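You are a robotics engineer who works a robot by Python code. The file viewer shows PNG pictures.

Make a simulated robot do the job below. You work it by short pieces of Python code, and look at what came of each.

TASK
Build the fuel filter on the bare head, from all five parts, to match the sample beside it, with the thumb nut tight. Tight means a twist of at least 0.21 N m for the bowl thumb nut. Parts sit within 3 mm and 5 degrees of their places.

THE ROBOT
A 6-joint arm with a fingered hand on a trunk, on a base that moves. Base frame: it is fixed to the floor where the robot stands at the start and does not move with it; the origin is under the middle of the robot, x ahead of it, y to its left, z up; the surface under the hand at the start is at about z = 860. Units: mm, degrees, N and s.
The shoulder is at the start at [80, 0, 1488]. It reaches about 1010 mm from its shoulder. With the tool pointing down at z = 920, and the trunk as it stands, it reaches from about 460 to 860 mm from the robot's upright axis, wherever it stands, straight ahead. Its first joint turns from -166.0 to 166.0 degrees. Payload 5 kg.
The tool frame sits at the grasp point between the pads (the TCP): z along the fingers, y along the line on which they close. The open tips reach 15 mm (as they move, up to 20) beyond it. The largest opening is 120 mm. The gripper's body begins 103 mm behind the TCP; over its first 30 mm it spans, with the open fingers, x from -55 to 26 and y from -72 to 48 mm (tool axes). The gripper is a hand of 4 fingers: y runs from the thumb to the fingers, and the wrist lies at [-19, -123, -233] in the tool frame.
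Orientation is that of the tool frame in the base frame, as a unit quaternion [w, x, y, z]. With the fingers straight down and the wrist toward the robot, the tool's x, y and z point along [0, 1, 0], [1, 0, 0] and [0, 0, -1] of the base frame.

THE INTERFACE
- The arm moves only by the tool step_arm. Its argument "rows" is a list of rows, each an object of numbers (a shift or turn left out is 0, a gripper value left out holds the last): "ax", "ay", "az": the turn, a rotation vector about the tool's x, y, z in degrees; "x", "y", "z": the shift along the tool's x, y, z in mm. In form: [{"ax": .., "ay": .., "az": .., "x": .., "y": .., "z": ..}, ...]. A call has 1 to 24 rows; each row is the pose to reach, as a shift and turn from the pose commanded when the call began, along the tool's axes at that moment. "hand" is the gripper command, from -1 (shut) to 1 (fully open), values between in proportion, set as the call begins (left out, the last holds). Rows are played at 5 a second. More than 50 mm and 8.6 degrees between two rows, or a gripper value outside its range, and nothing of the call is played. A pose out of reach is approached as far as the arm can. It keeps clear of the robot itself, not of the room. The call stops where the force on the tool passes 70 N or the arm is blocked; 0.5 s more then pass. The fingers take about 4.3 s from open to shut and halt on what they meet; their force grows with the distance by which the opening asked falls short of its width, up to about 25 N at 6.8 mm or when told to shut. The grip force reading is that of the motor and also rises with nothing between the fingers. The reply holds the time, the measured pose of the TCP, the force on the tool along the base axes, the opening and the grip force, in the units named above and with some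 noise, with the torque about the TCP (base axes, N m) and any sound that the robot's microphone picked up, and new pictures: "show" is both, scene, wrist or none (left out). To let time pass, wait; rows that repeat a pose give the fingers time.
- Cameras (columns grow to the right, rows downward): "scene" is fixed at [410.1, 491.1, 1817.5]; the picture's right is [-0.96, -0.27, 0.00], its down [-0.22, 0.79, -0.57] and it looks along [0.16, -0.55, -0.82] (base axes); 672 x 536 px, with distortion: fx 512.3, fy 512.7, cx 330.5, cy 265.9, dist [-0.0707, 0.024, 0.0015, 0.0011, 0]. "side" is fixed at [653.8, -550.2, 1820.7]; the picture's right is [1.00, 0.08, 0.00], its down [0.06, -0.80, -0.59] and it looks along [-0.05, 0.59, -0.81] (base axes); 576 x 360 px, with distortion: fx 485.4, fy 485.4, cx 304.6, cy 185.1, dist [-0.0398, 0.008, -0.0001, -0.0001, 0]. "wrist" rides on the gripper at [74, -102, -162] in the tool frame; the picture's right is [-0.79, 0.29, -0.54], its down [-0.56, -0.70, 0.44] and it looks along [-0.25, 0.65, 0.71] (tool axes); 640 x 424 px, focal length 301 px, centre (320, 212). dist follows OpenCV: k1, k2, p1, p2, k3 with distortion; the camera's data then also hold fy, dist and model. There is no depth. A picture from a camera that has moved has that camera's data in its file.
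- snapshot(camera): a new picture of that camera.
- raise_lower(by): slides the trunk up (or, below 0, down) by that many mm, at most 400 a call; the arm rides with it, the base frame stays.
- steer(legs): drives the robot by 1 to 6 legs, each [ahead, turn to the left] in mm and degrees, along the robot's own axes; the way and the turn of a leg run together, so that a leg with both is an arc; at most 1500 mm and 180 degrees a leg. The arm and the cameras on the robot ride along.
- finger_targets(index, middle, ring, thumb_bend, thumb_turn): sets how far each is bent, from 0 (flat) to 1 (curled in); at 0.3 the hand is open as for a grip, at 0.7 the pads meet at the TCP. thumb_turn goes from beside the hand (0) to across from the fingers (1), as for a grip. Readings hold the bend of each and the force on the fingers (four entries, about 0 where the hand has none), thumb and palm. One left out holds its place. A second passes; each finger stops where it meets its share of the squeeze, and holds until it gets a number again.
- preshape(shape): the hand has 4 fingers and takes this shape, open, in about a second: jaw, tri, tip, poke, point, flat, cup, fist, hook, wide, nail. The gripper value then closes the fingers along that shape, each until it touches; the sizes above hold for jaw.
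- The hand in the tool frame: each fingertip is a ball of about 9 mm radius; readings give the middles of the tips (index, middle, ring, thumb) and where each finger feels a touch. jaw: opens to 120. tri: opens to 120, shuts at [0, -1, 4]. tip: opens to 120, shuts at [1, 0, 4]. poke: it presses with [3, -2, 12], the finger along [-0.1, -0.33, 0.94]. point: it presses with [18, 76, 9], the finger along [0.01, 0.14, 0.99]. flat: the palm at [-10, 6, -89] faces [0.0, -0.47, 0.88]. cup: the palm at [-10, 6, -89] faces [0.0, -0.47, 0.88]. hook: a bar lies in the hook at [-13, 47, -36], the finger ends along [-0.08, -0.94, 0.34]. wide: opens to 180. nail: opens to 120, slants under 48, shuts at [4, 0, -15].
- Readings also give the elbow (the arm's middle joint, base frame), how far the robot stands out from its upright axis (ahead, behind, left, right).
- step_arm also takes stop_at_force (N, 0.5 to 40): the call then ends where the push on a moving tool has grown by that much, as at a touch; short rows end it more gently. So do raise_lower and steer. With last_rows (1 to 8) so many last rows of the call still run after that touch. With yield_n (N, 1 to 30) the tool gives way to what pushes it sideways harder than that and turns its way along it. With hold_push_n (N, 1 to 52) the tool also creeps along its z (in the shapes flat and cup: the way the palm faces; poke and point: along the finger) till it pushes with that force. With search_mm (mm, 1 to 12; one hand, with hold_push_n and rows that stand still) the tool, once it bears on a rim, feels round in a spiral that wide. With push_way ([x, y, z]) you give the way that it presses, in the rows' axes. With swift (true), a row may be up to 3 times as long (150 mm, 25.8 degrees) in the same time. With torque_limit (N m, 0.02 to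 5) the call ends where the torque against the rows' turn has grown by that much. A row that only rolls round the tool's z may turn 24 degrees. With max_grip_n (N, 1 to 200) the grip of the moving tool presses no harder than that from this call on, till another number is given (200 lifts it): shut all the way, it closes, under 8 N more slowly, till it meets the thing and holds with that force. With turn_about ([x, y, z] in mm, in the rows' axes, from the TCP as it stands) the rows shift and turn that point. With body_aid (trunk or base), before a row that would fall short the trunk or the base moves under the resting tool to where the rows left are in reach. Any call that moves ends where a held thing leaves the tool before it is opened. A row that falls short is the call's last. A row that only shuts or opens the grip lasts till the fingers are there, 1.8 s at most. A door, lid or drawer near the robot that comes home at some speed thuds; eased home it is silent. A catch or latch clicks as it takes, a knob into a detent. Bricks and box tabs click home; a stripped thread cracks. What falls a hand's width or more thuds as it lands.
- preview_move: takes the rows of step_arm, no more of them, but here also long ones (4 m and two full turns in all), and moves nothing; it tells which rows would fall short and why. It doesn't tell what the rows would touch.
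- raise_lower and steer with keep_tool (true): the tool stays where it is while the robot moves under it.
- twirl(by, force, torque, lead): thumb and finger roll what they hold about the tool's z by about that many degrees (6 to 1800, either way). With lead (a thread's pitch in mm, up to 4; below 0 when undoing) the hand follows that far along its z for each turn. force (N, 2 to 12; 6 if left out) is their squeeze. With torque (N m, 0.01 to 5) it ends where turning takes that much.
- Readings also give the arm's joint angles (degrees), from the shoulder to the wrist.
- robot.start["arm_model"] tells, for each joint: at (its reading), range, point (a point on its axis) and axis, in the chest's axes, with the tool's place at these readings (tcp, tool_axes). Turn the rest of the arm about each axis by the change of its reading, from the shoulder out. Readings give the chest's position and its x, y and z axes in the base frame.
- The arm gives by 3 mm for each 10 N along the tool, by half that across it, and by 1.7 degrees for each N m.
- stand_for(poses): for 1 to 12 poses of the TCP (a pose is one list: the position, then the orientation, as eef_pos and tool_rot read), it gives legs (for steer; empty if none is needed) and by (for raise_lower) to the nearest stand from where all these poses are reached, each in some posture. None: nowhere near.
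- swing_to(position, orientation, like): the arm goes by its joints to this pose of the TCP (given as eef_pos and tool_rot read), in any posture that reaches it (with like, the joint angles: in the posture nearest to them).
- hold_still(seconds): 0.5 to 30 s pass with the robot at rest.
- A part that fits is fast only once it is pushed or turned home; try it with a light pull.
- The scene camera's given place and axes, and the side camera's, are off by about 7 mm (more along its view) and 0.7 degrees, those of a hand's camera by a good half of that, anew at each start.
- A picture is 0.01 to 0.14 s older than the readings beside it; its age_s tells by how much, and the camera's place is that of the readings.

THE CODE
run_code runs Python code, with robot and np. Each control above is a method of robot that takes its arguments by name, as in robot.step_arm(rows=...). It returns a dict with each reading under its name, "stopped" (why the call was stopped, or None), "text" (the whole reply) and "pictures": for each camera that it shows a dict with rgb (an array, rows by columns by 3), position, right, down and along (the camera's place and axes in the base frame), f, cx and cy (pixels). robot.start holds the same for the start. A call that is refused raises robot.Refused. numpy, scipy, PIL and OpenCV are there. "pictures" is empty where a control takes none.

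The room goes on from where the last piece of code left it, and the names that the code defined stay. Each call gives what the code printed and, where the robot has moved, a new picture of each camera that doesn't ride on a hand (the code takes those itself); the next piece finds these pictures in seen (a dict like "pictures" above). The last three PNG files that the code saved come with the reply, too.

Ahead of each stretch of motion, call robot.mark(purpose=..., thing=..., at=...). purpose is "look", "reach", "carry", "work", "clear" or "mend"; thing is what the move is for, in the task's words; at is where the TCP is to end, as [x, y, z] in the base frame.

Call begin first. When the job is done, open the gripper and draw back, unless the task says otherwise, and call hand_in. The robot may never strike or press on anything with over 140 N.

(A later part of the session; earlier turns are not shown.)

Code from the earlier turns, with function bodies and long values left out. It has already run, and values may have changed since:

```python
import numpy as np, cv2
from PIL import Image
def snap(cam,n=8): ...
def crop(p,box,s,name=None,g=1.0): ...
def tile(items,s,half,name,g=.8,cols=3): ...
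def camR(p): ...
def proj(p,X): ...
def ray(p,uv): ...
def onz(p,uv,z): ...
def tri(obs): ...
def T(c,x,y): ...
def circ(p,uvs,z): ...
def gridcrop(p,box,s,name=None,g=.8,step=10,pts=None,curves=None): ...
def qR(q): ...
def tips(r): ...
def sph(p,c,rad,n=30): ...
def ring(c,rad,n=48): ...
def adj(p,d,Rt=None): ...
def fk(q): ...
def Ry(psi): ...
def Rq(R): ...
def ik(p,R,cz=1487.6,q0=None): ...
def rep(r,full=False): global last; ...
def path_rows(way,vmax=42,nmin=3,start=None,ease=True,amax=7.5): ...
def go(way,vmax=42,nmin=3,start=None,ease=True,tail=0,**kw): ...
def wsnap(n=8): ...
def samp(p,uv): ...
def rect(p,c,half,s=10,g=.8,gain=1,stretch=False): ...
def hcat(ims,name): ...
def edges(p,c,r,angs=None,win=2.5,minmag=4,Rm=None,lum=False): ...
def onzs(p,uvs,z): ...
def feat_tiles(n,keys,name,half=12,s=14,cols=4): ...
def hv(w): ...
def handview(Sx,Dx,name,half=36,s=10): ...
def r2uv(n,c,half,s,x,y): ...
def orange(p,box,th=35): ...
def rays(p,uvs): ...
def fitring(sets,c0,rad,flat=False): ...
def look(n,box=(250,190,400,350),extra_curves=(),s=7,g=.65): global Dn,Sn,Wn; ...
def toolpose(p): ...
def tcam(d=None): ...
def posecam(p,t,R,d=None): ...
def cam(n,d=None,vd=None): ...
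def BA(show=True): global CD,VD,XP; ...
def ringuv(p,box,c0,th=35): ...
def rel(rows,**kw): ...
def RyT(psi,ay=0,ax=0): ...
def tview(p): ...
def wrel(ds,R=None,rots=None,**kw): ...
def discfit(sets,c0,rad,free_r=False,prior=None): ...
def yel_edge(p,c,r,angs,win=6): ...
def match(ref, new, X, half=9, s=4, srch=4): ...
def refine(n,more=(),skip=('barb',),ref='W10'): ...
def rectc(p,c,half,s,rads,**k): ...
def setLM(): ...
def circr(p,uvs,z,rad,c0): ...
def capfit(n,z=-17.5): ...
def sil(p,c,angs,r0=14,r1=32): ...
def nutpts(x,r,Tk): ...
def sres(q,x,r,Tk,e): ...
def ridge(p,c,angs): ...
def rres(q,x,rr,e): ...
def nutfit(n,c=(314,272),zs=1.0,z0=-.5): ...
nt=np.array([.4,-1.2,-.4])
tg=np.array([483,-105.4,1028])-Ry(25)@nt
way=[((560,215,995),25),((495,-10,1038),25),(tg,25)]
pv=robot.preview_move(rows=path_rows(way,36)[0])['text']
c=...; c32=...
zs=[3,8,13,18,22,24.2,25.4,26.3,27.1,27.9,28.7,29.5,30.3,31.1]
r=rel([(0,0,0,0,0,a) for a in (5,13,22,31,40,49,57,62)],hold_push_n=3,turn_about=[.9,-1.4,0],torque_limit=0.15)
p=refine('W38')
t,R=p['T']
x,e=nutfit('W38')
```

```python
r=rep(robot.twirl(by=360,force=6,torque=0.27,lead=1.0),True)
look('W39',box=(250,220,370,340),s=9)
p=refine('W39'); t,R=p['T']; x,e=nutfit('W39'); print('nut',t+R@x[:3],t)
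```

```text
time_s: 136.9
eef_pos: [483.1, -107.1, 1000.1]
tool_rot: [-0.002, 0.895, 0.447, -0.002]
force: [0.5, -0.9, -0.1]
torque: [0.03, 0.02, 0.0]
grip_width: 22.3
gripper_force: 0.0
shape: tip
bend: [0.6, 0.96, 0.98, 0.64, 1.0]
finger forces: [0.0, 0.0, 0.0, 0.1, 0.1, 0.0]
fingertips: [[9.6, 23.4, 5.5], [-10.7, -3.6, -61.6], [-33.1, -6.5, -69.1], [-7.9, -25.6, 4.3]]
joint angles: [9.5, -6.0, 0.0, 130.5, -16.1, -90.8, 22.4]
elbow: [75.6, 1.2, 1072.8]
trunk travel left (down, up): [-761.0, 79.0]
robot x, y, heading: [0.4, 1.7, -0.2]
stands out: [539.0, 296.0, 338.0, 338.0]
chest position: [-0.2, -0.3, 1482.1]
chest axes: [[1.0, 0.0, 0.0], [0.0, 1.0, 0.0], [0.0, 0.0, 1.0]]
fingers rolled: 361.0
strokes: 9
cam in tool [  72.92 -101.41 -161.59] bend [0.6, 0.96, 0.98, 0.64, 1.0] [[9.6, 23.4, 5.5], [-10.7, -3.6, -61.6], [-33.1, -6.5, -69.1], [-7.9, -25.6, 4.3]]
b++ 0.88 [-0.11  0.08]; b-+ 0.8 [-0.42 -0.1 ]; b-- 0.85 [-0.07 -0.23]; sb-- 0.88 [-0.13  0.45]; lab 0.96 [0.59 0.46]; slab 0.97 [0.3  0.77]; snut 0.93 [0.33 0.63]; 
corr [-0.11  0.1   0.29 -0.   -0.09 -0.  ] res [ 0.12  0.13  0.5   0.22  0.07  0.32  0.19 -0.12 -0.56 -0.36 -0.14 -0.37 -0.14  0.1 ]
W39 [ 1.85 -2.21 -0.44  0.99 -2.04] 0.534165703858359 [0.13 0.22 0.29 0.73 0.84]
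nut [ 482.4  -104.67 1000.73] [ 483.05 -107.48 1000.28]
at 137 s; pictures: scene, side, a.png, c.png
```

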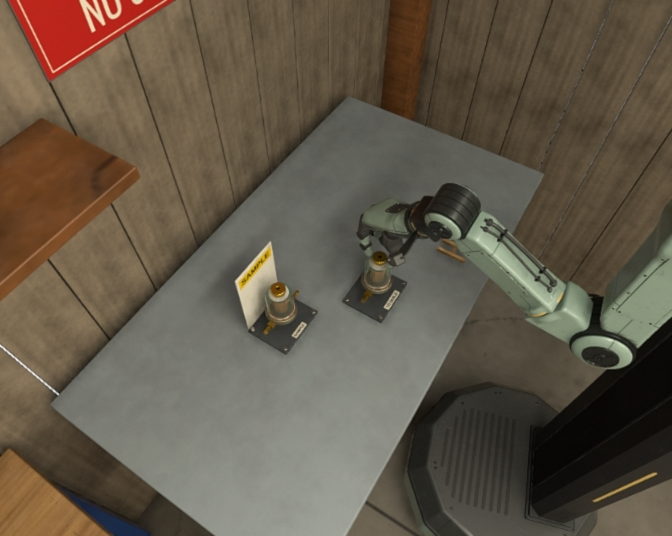

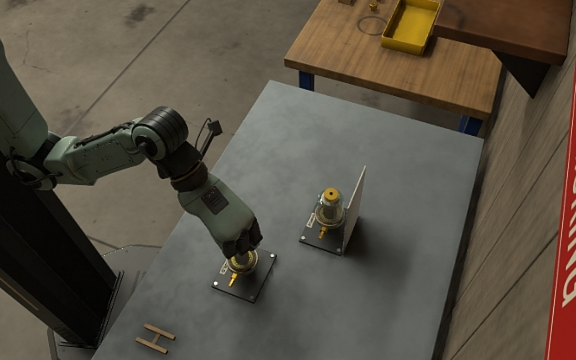

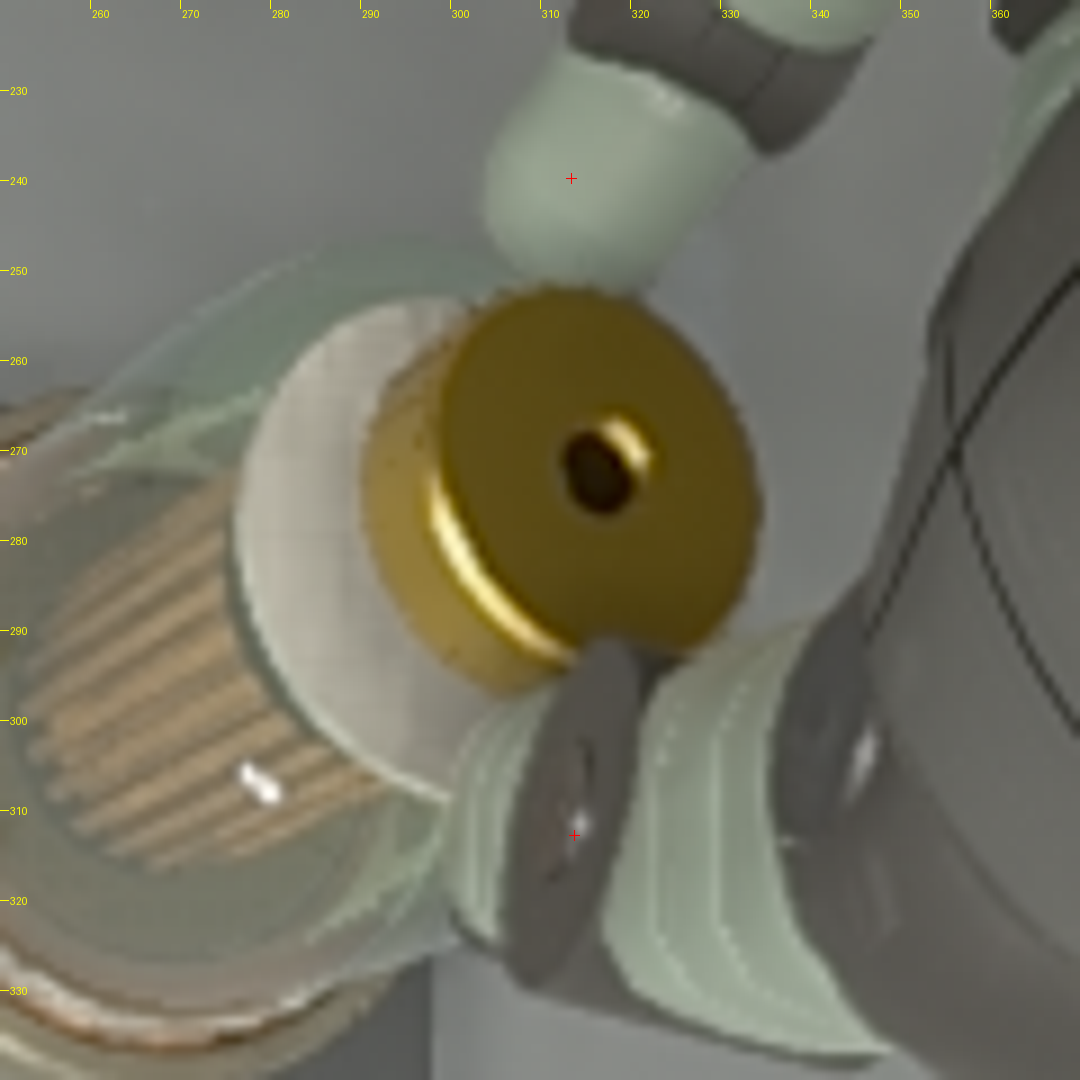

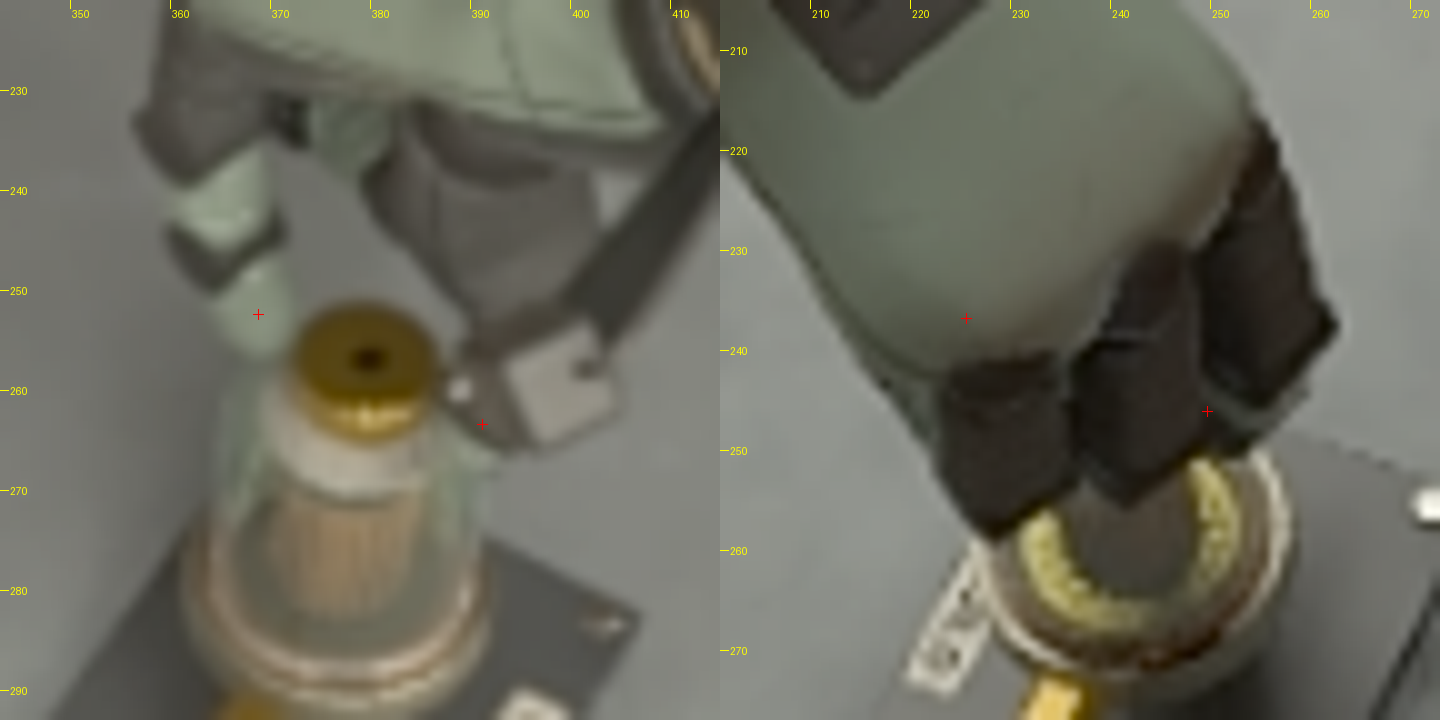

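```python
r=rep(robot.twirl(by=1200,force=6,torque=0.27,lead=1.0),True)
look('W40',box=(250,220,370,340),s=9)
p=refine('W40'); t,R=p['T']; x,e=nutfit('W40'); print('nut',t+R@x[:3],t)
```

```text
time_s: 212.3
eef_pos: [473.3, -107.4, 997.6]
tool_rot: [0.007, 0.98, 0.199, -0.003]
force: [0.6, -0.2, 0.4]
mean force: [-1.29, -0.32, -0.69]
torque: [0.01, 0.02, -0.01]
grip_width: 36.3
gripper_force: 0.0
shape: tip
bend: [0.58, 0.95, 0.96, 0.58, 1.0]
finger forces: [0.1, 0.0, 0.0, 0.1, 0.0, 0.0]
fingertips: [[0.6, 26.5, 3.7], [-10.9, -6.2, -59.3], [-32.8, -8.5, -67.3], [-0.1, -26.3, 3.2]]
joint angles: [-0.3, -2.1, 0.0, 125.8, -35.8, -104.5, 52.0]
elbow: [102.3, 0.3, 1073.6]
trunk travel left (down, up): [-761.0, 79.0]
robot x, y, heading: [0.4, 1.7, -0.2]
stands out: [518.0, 296.0, 338.0, 338.0]
chest position: [-0.1, -0.3, 1482.1]
chest axes: [[1.0, 0.0, -0.0001], [0.0, 1.0, 0.0], [0.0001, 0.0, 1.0]]
fingers rolled: 978.0
strokes: 24
cam in tool [  74.49 -102.01 -163.04] bend [0.58, 0.95, 0.96, 0.58, 1.0] [[0.6, 26.5, 3.7], [-10.9, -6.2, -59.3], [-32.8, -8.5, -67.3], [-0.1, -26.3, 3.2]]
lab 0.96 [ 0.05 -0.11]; 
corr [-0.03  0.06 -0.02  0.01  0.   -0.  ] res [-0.01  0.02]
W40 [ 8.16 -0.41 -0.51 -2.36 15.18] 0.8370606499735572 [0.32 0.22 0.3  1.06 2.43]
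nut [ 480.84 -103.62  998.4 ] [ 473.48 -107.18  997.96]
at 212 s; pictures: scene, side, a.png, c.png
```

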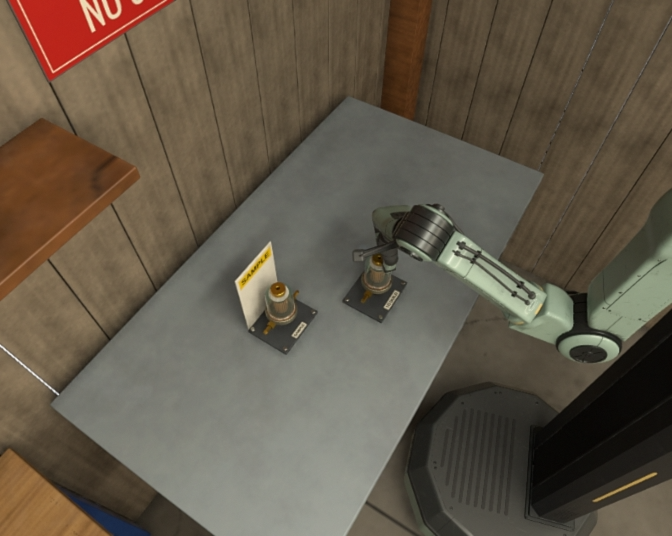

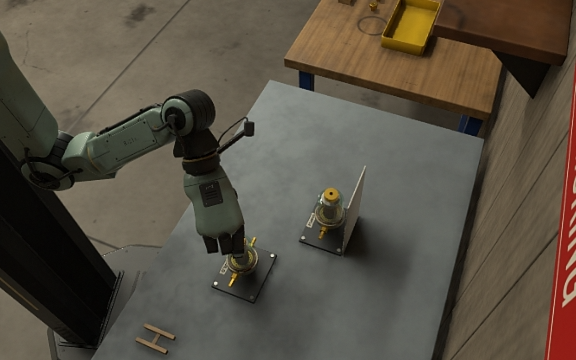

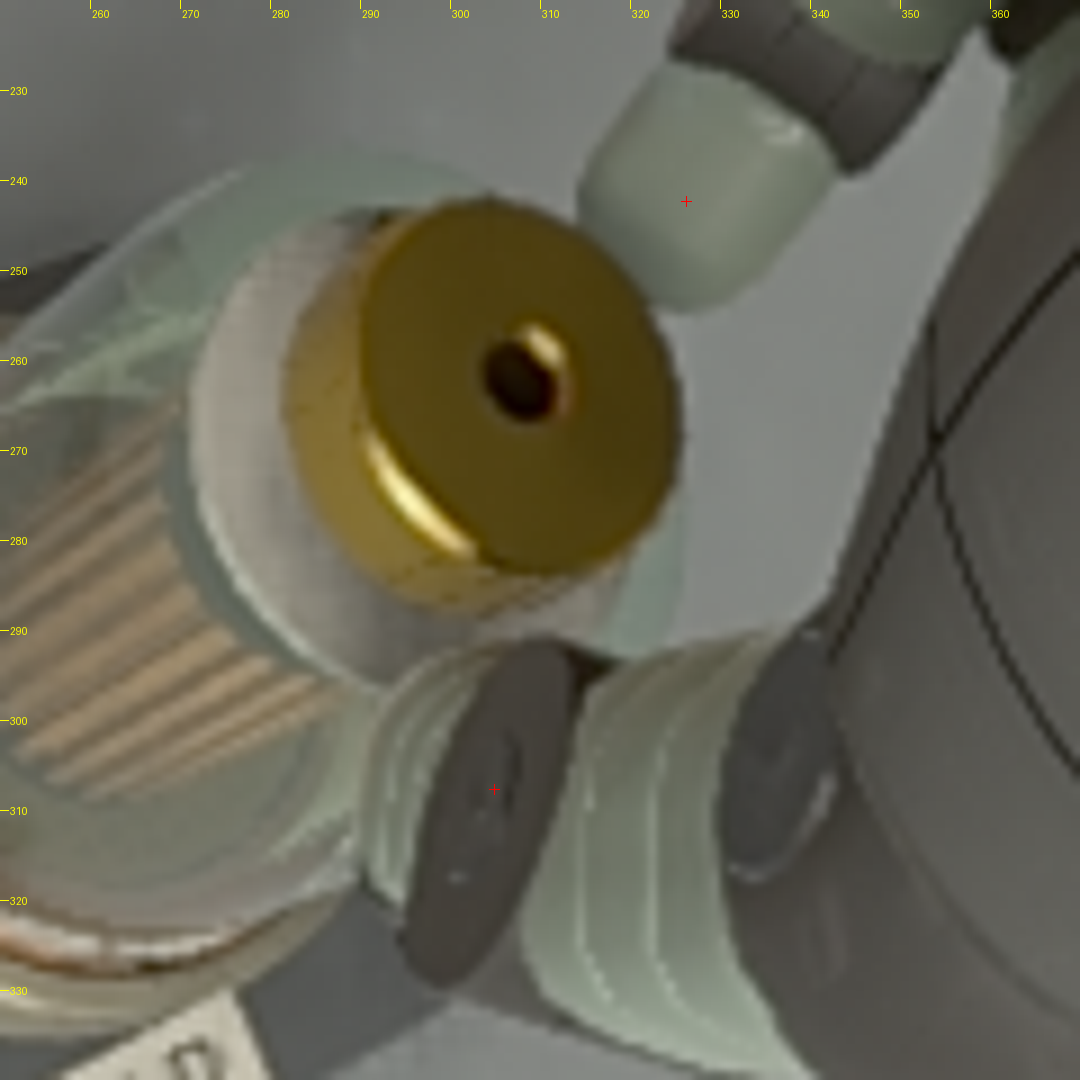

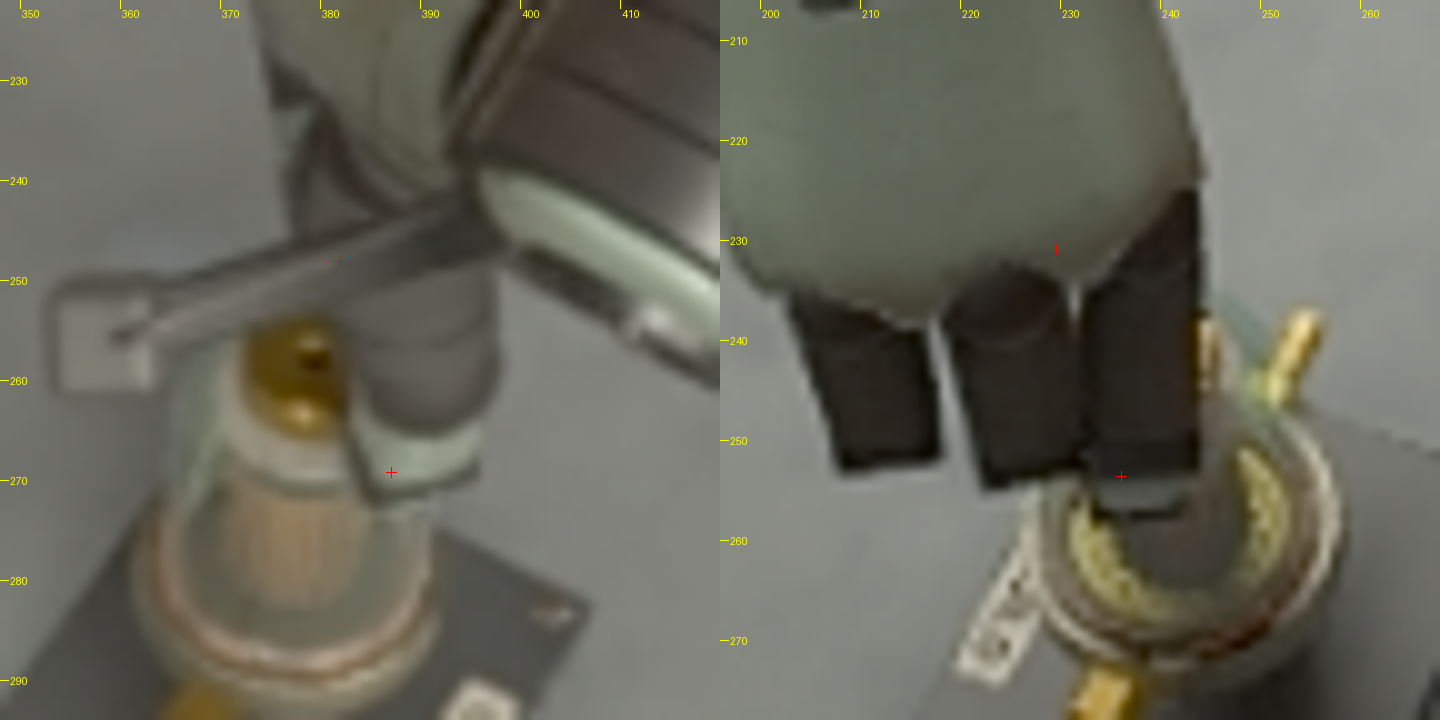

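```python
print(r['stopped'])
nc=onz(p,(308.6,261.3),998); print('nut',nc,R.T@(nc-t))
print('cap',circr(p,edges(p,c,20.3,angs=np.arange(60,150,5),lum=True),c[2],c32[2],c))
ax=np.array([(nc[0]+482.9)/2,(nc[1]-105.2)/2,997.6])
Rg=Ry(0); tg=ax-Rg@np.array([.3,-1.2,0])
robot.mark(purpose='work',thing='thumb nut',at=[float(v) for v in tg])
way=[(ax-Ry(-58)@np.array([1,-.5,0])+[0,0,.8],-58),(tg,0)]
r=go(way,40,start=(t,R),hand=hv(42))
look('W41',box=(250,220,370,340),s=9)
p=refine('W41'); t,R=p['T']; x,e=nutfit('W41'); print('nut',t+R@x[:3],t)
```

```text
None
nut [ 483.12 -104.88  998.  ] [ 9.77  1.63 -0.11]
cap [ 483.09 -105.12]
t 215.0 pos [483.1, -105.9, 998.6] psi -0.2 lean [-0.24  0.08] F [0.2, 0.1, 0.5] Tq [0.0, -0.03, -0.02] w 44.0 gf 0.1 ff [0.0, 0.0, 0.0, 0.0, 0.0, 0.0] tips [-0.2, 29.9, 3.8] [0.0, -30.6, 2.8] cz 1482.1 stop None
    {"joints allow a turn about the tool's z of": [80.0, -60.0]}
cam in tool [  72.94 -101.09 -160.77] bend [0.56, 0.93, 0.95, 0.55, 1.0] [[-0.2, 29.9, 3.8], [-10.6, -5.2, -56.4], [-33.1, -7.1, -65.6], [0.0, -30.6, 2.8]]
b++ 0.97 [0.37 1.29]; b-+ 0.93 [0.48 1.68]; b-- 0.95 [0.51 1.48]; sb-- 0.94 [0.36 1.45]; lab 0.96 [0.47 1.23]; slab 0.98 [0.39 1.2 ]; sb-+ 0.97 [0.52 1.5 ]; snut 0.96 [0.06 1.4 ]; 
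corr [ 0.63  0.71  0.27  0.14 -0.06  0.03] res [ 0.02 -0.08 -0.01 -0.24  0.01 -0.05 -0.02 -0.23  0.01  0.18 -0.03  0.11 -0.13 -0.06  0.07  0.08]
W41 [ 1.13 -2.4  -0.33  0.03 -0.07] 0.2571773633217029 [0.14 0.24 0.34 0.64 0.61]
nut [ 481.72 -104.47  998.76] [ 484.12 -105.6   998.42]
at 215 s; pictures: scene, side, a.png, c.png
```

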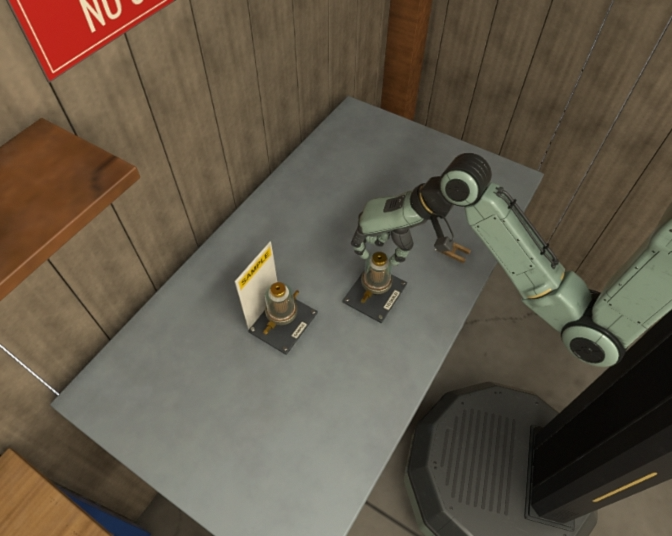

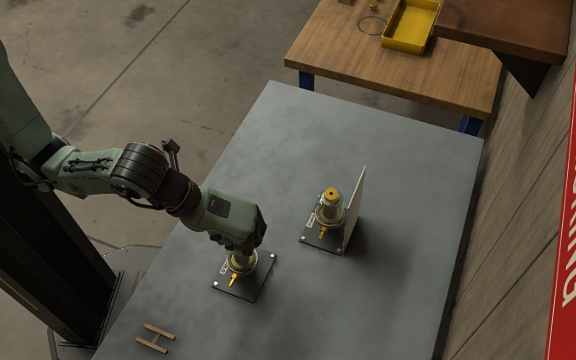

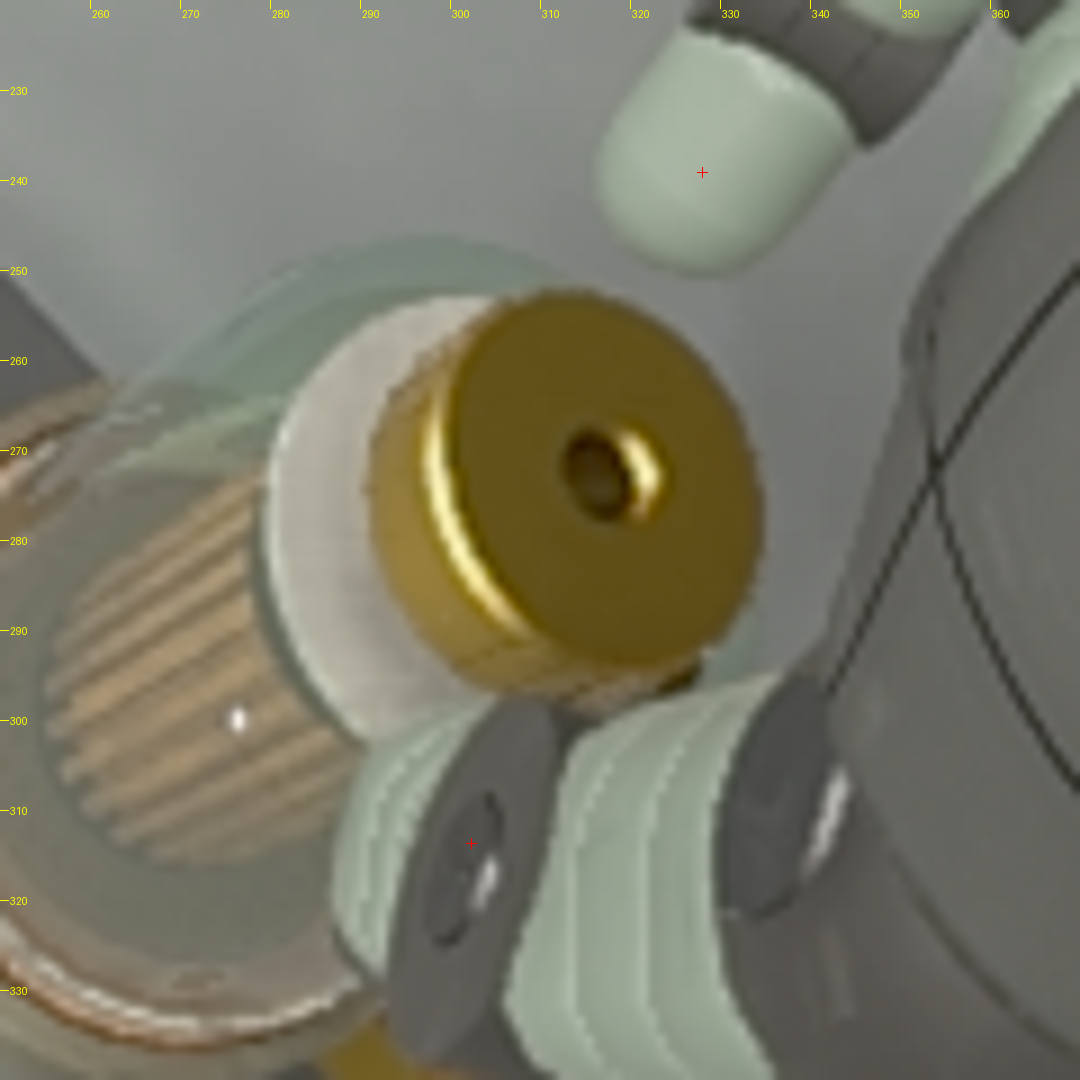

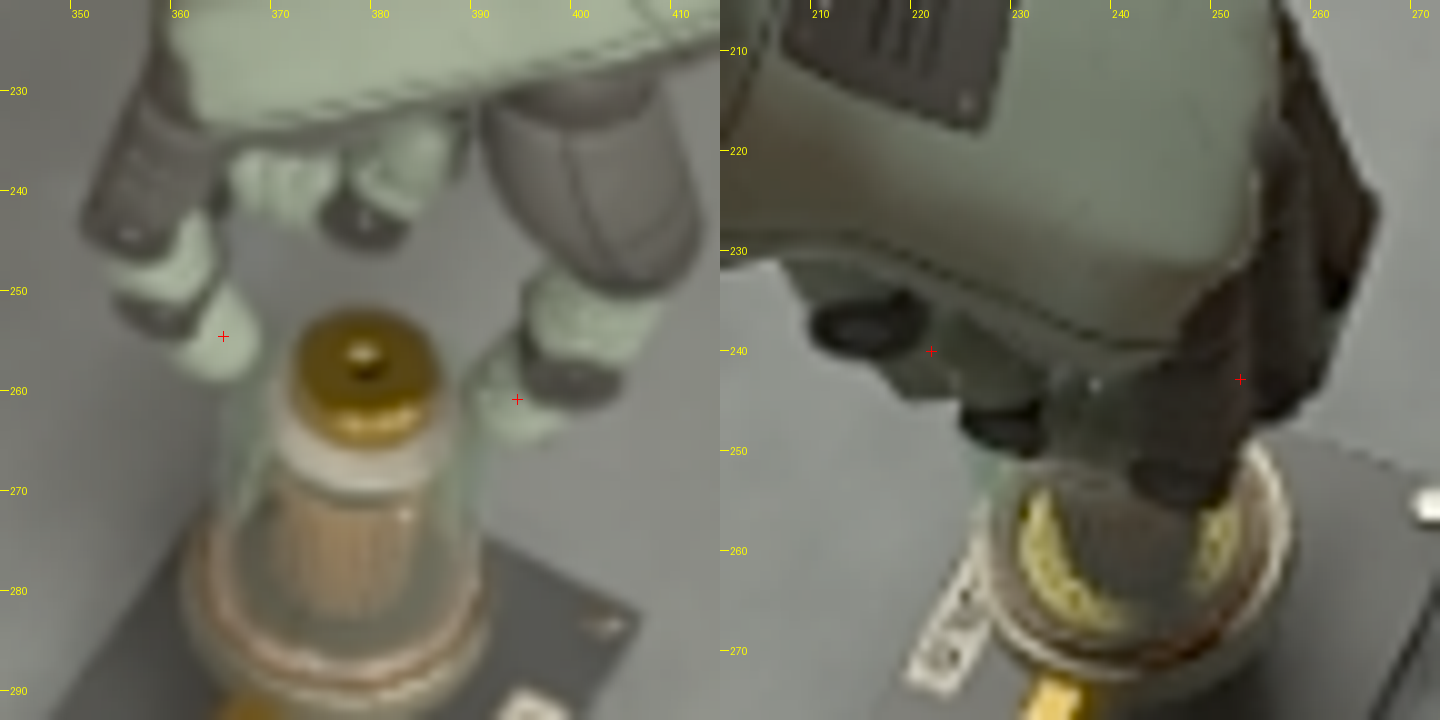

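```python
r=rel([(0,0,0)],hand=-1,max_grip_n=25)
look('W42',box=(250,220,370,340),s=9); Image.open('a.png').save('b.png')
r=rel([(0,0,0,0,0,a) for a in np.arange(2,21,2)],turn_about=[.3,-1.4,0],torque_limit=0.26)
print(r['text'])
look('W43',box=(250,220,370,340),s=9)
```

```text
t 216.9 pos [483.0, -105.7, 998.4] psi -0.2 lean [-0.16  0.  ] F [0.5, -0.2, 0.0] Tq [0.0, -0.04, 0.03] w 25.5 gf 24.0 ff [20.1, 0.0, 0.0, 0.1, 20.2, 0.0] tips [0.8, 19.0, 4.0] [0.5, -23.0, 2.6] cz 1482.1 stop None
    {'mean force': [0.0, 0.0, 0.17], 'touch': [[1.2, 13.1, 3.8], None, None, [0.7, -15.9, 2.9]], "joints allow a turn about the tool's z of": [80.0, -60.0]}
cam in tool [  72.92 -100.96 -160.92] bend [0.63, 0.97, 0.99, 0.61, 1.0] [[0.8, 19.0, 4.0], [-11.0, -3.6, -63.5], [-33.2, -8.2, -72.0], [0.5, -23.0, 2.6]]
t 220.1 pos [482.7, -106.1, 998.7] psi -20.0 lean [0. 0.] F [-1.7, -0.2, -0.2] Tq [0.01, 0.0, 0.28] w 23.1 gf 25.0 ff [24.0, 0.0, 0.0, 0.0, 25.5, 0.1] tips [3.2, 18.6, 3.6] [-2.1, -23.1, 2.6] cz 1482.1 stop None
    {'touch': [[1.2, 13.9, 4.4], None, None, [-0.5, -15.9, 2.5]], "joints allow a turn about the tool's z of": [60.0, -80.0]}
time_s: 220.1
eef_pos: [482.7, -106.1, 998.7]
tool_rot: [0.0, 0.819, 0.574, 0.0]
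force: [-1.7, -0.2, -0.2]
torque: [0.01, 0.0, 0.28]
grip_width: 23.1
gripper_force: 25.0
shape: tip
bend: [0.63, 1.0, 1.0, 0.61, 1.0]
finger forces: [24.0, 0.0, 0.0, 0.0, 25.5, 0.1]
fingertips: [[3.2, 18.6, 3.6], [-11.0, -2.4, -68.2], [-32.4, -4.8, -78.1], [-2.1, -23.1, 2.6]]
touch: [[1.2, 13.9, 4.4], -, -, [-0.5, -15.9, 2.5]]
joint angles: [16.4, -6.7, 0.0, 130.9, -2.1, -87.4, 2.9]
elbow: [72.6, 3.2, 1071.0]
joints allow a turn about the tool's z of: [60.0, -80.0]
trunk travel left (down, up): [-761.0, 79.0]
robot x, y, heading: [0.4, 1.7, -0.2]
stands out: [538.0, 296.0, 338.0, 338.0]
chest position: [-0.5, -0.2, 1482.1]
chest axes: [[1.0, 0.0, 0.0003], [0.0, 1.0, -0.0001], [-0.0003, 0.0001, 1.0]]
cam in tool [  73.28 -100.   -161.9 ] bend [0.63, 1.0, 1.0, 0.61, 1.0] [[3.2, 18.6, 3.6], [-11.0, -2.4, -68.2], [-32.4, -4.8, -78.1], [-2.1, -23.1, 2.6]]
at 220 s; pictures: scene, side, b.png, a.png, c.png
```

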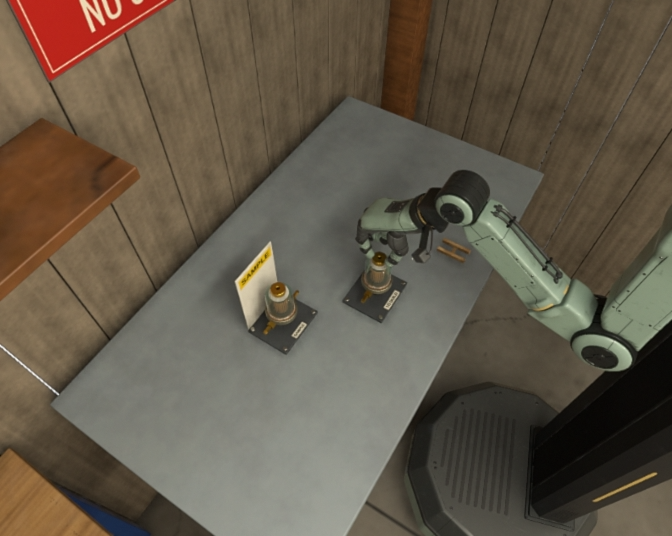

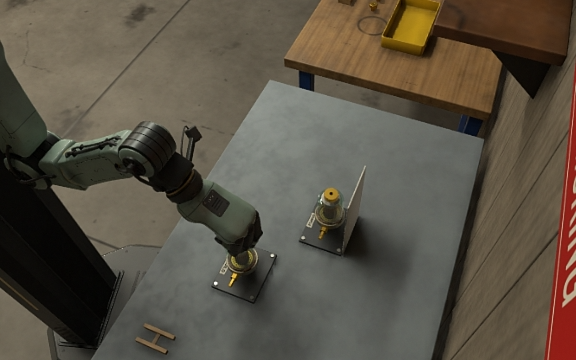

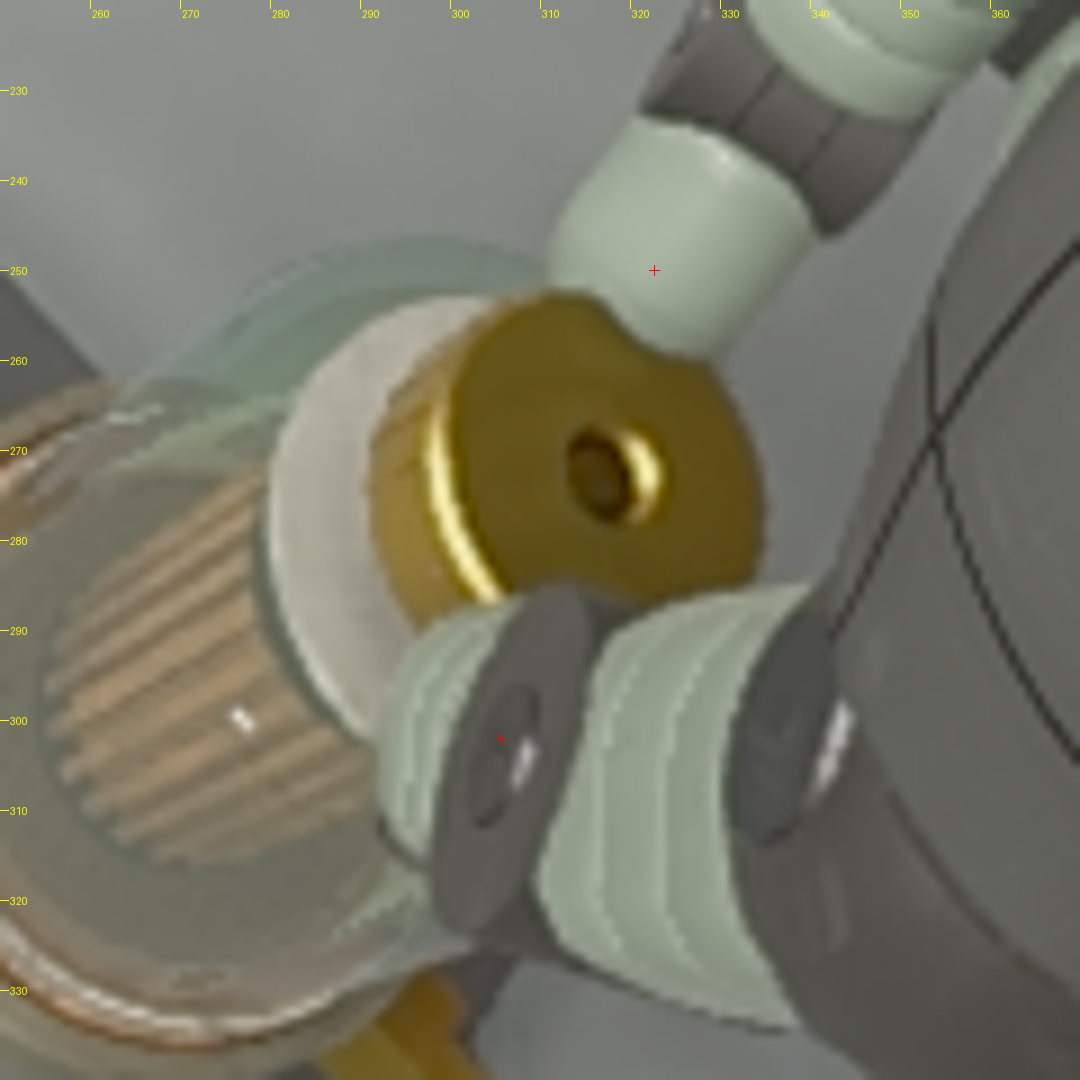

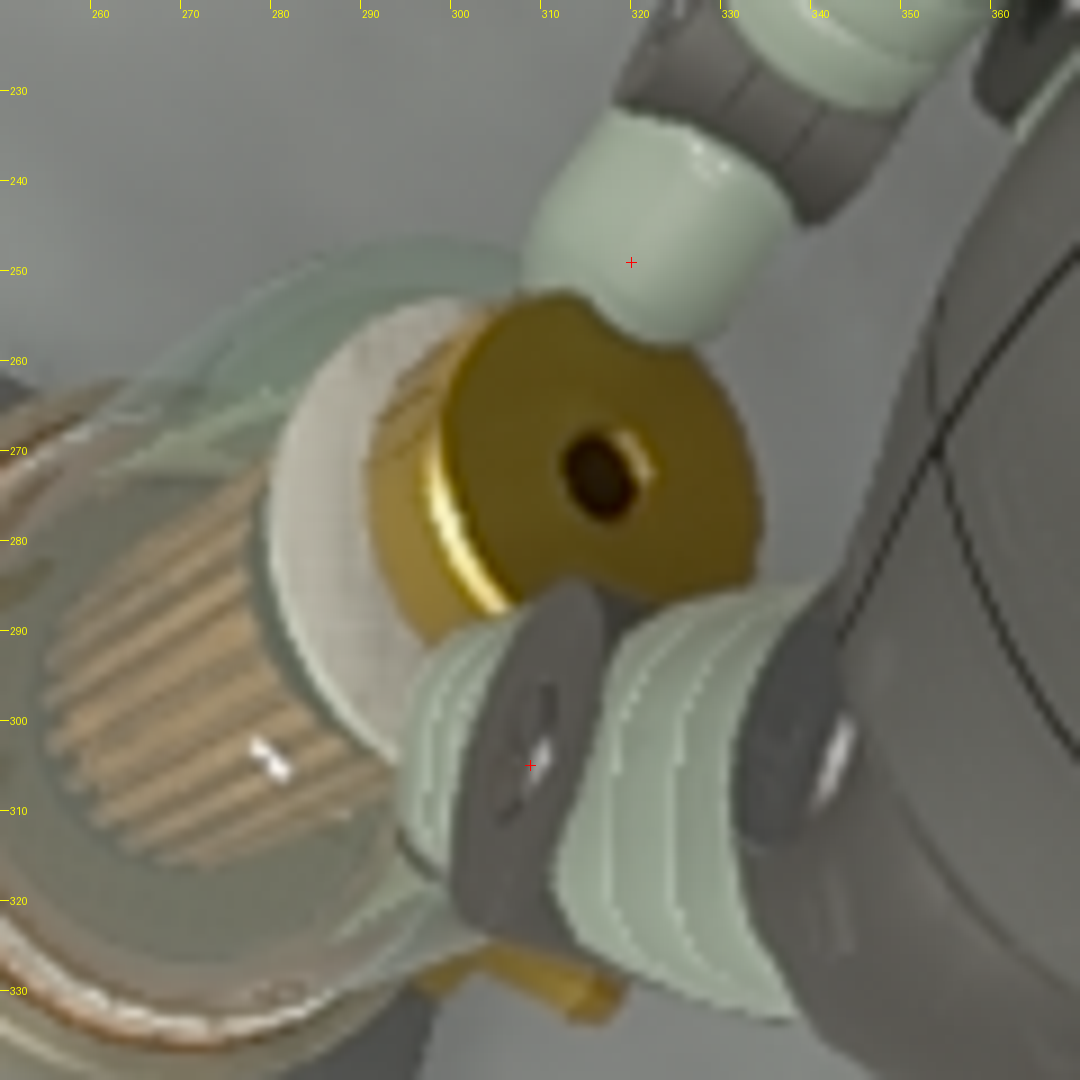

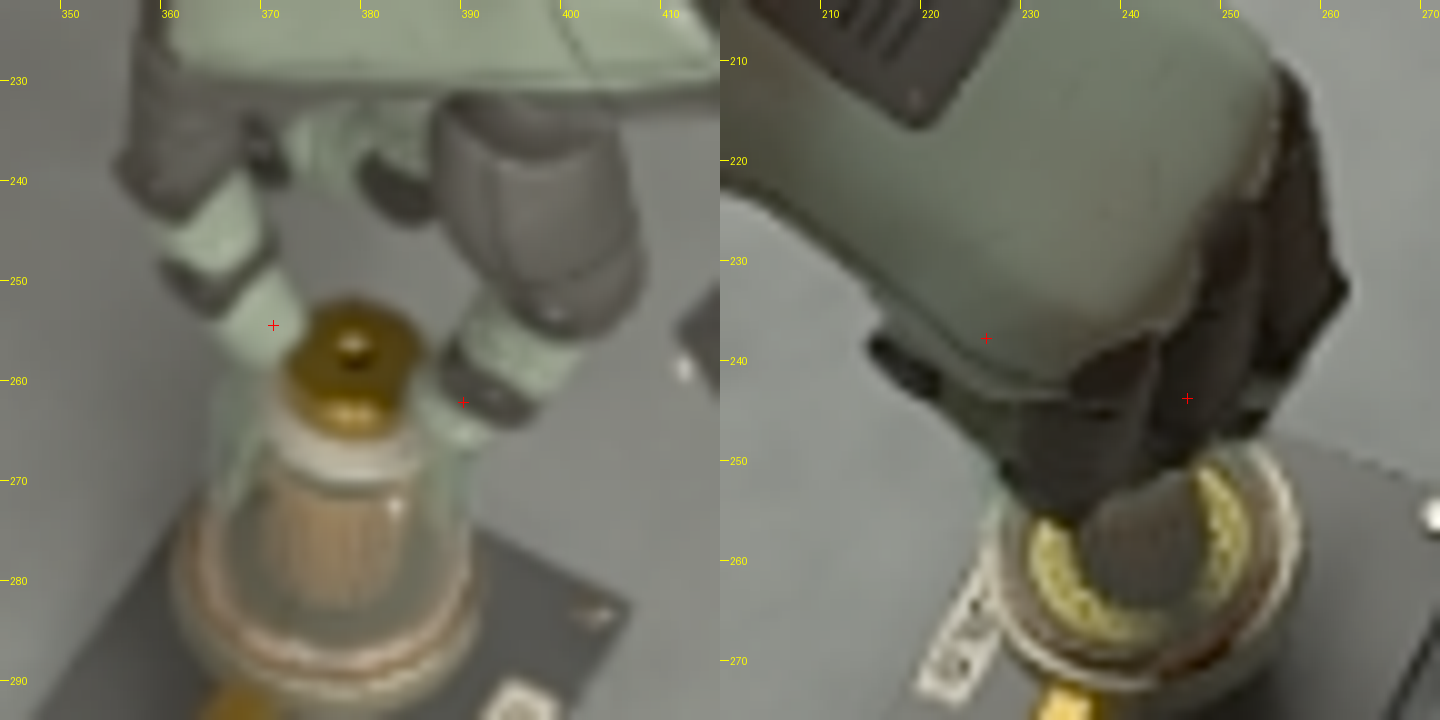

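```python
r=rel([(0,0,0,0,0,a) for a in (1.5,3,4.5,6,7.5,9)],turn_about=[.3,-1.4,0],torque_limit=0.07)
print(r['text'])
```

```text
t 221.7 pos [483.0, -106.7, 998.6] psi -28.8 lean [-0.16  0.04] F [-1.9, -2.1, 0.5] Tq [-0.03, -0.02, 0.27] w 22.6 gf 24.9 ff [24.7, 0.1, 0.0, 0.1, 24.7, 0.1] tips [3.2, 18.6, 3.6] [0.6, -23.0, 3.9] cz 1482.1 stop None
    {'touch': [[2.0, 15.0, 4.8], None, None, [1.0, -16.2, 2.5]], "joints allow a turn about the tool's z of": [50.0, -80.0]}
time_s: 221.7
eef_pos: [483.0, -106.7, 998.6]
tool_rot: [-0.001, 0.861, 0.509, -0.001]
force: [-1.9, -2.1, 0.5]
torque: [-0.03, -0.02, 0.27]
grip_width: 22.6
gripper_force: 24.9
shape: tip
bend: [0.63, 1.0, 1.0, 0.61, 1.0]
finger forces: [24.7, 0.1, 0.0, 0.1, 24.7, 0.1]
fingertips: [[3.2, 18.6, 3.6], [-11.0, -2.4, -68.2], [-32.4, -4.8, -78.1], [0.6, -23.0, 3.9]]
touch: [[2.0, 15.0, 4.8], -, -, [1.0, -16.2, 2.5]]
joint angles: [12.7, -6.7, 0.0, 130.9, -9.7, -88.4, 13.2]
elbow: [71.4, 2.4, 1073.6]
joints allow a turn about the tool's z of: [50.0, -80.0]
trunk travel left (down, up): [-761.0, 79.0]
robot x, y, heading: [0.4, 1.7, -0.2]
stands out: [537.0, 296.0, 338.0, 338.0]
chest position: [-0.5, -0.3, 1482.1]
chest axes: [[1.0, -0.0001, 0.0002], [0.0001, 1.0, 0.0], [-0.0002, 0.0, 1.0]]
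at 222 s; pictures: scene, side
```

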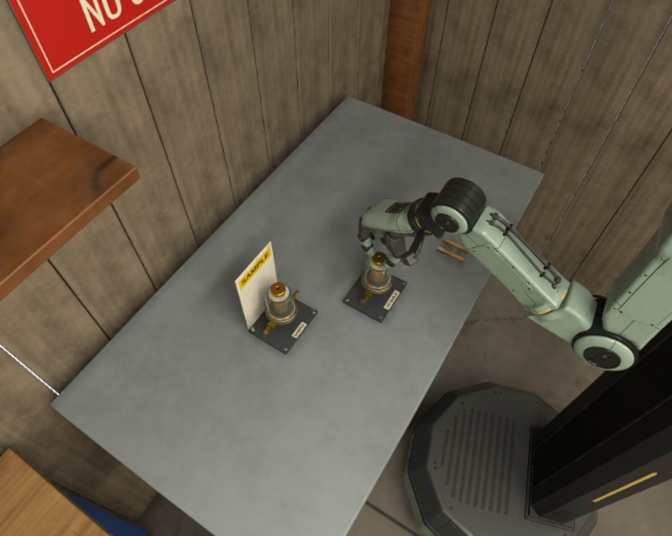

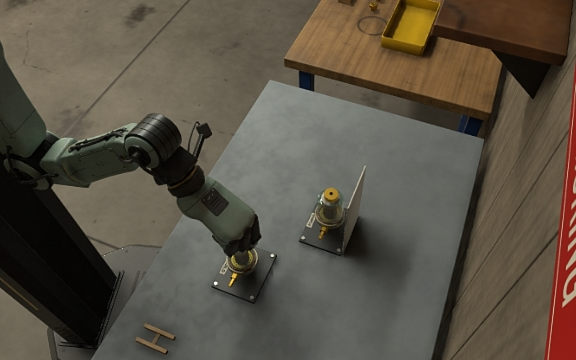

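```python
r=rel([(0,0,0,0,0,a) for a in (1.5,3,4.5,6,7.5,9,10.5,12)],turn_about=[.3,-1.4,0],torque_limit=0.06)
print(r['text'])
look('W44',box=(250,220,370,340),s=9)
```

```text
t 223.8 pos [486.7, -102.7, 996.9] psi -40.7 lean [0.16 0.2 ] F [8.9, 9.7, -0.1] Tq [0.03, -0.02, 0.18] w 22.4 gf 25.3 ff [21.3, 0.0, 0.0, 0.1, 21.1, 0.0] tips [1.5, 17.4, 4.2] [9.1, -17.9, 1.7] cz 1481.1 stop None
    {'touch': [[-1.3, 12.0, 4.9], None, None, [5.3, -11.8, 2.1]], "joints allow a turn about the tool's z of": [40.0, -100.0]}
time_s: 223.8
eef_pos: [486.7, -102.7, 996.9]
tool_rot: [-0.001, 0.909, 0.417, 0.002]
force: [8.9, 9.7, -0.1]
torque: [0.03, -0.02, 0.18]
grip_width: 22.4
gripper_force: 25.3
shape: tip
bend: [0.65, 1.0, 1.0, 0.62, 0.98]
finger forces: [21.3, 0.0, 0.0, 0.1, 21.1, 0.0]
fingertips: [[1.5, 17.4, 4.2], [-11.0, -2.4, -68.2], [-32.4, -4.8, -78.1], [9.1, -17.9, 1.7]]
touch: [[-1.3, 12.0, 4.9], -, -, [5.3, -11.8, 2.1]]
joint angles: [7.5, -5.6, 0.0, 129.7, -19.0, -91.6, 27.3]
elbow: [79.8, -3.9, 1074.6]
joints allow a turn about the tool's z of: [40.0, -100.0]
trunk travel left (down, up): [-761.0, 79.0]
robot x, y, heading: [0.5, 1.7, -0.2]
stands out: [539.0, 296.0, 338.0, 338.0]
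chest position: [0.7, 1.6, 1481.1]
chest axes: [[1.0, 0.0003, -0.0014], [-0.0003, 1.0, -0.0012], [0.0014, 0.0012, 1.0]]
cam in tool [  74.31 -101.87 -162.75] bend [0.65, 1.0, 1.0, 0.62, 0.98] [[1.5, 17.4, 4.2], [-11.0, -2.4, -68.2], [-32.4, -4.8, -78.1], [9.1, -17.9, 1.7]]
at 224 s; pictures: scene, side, a.png, c.png
```

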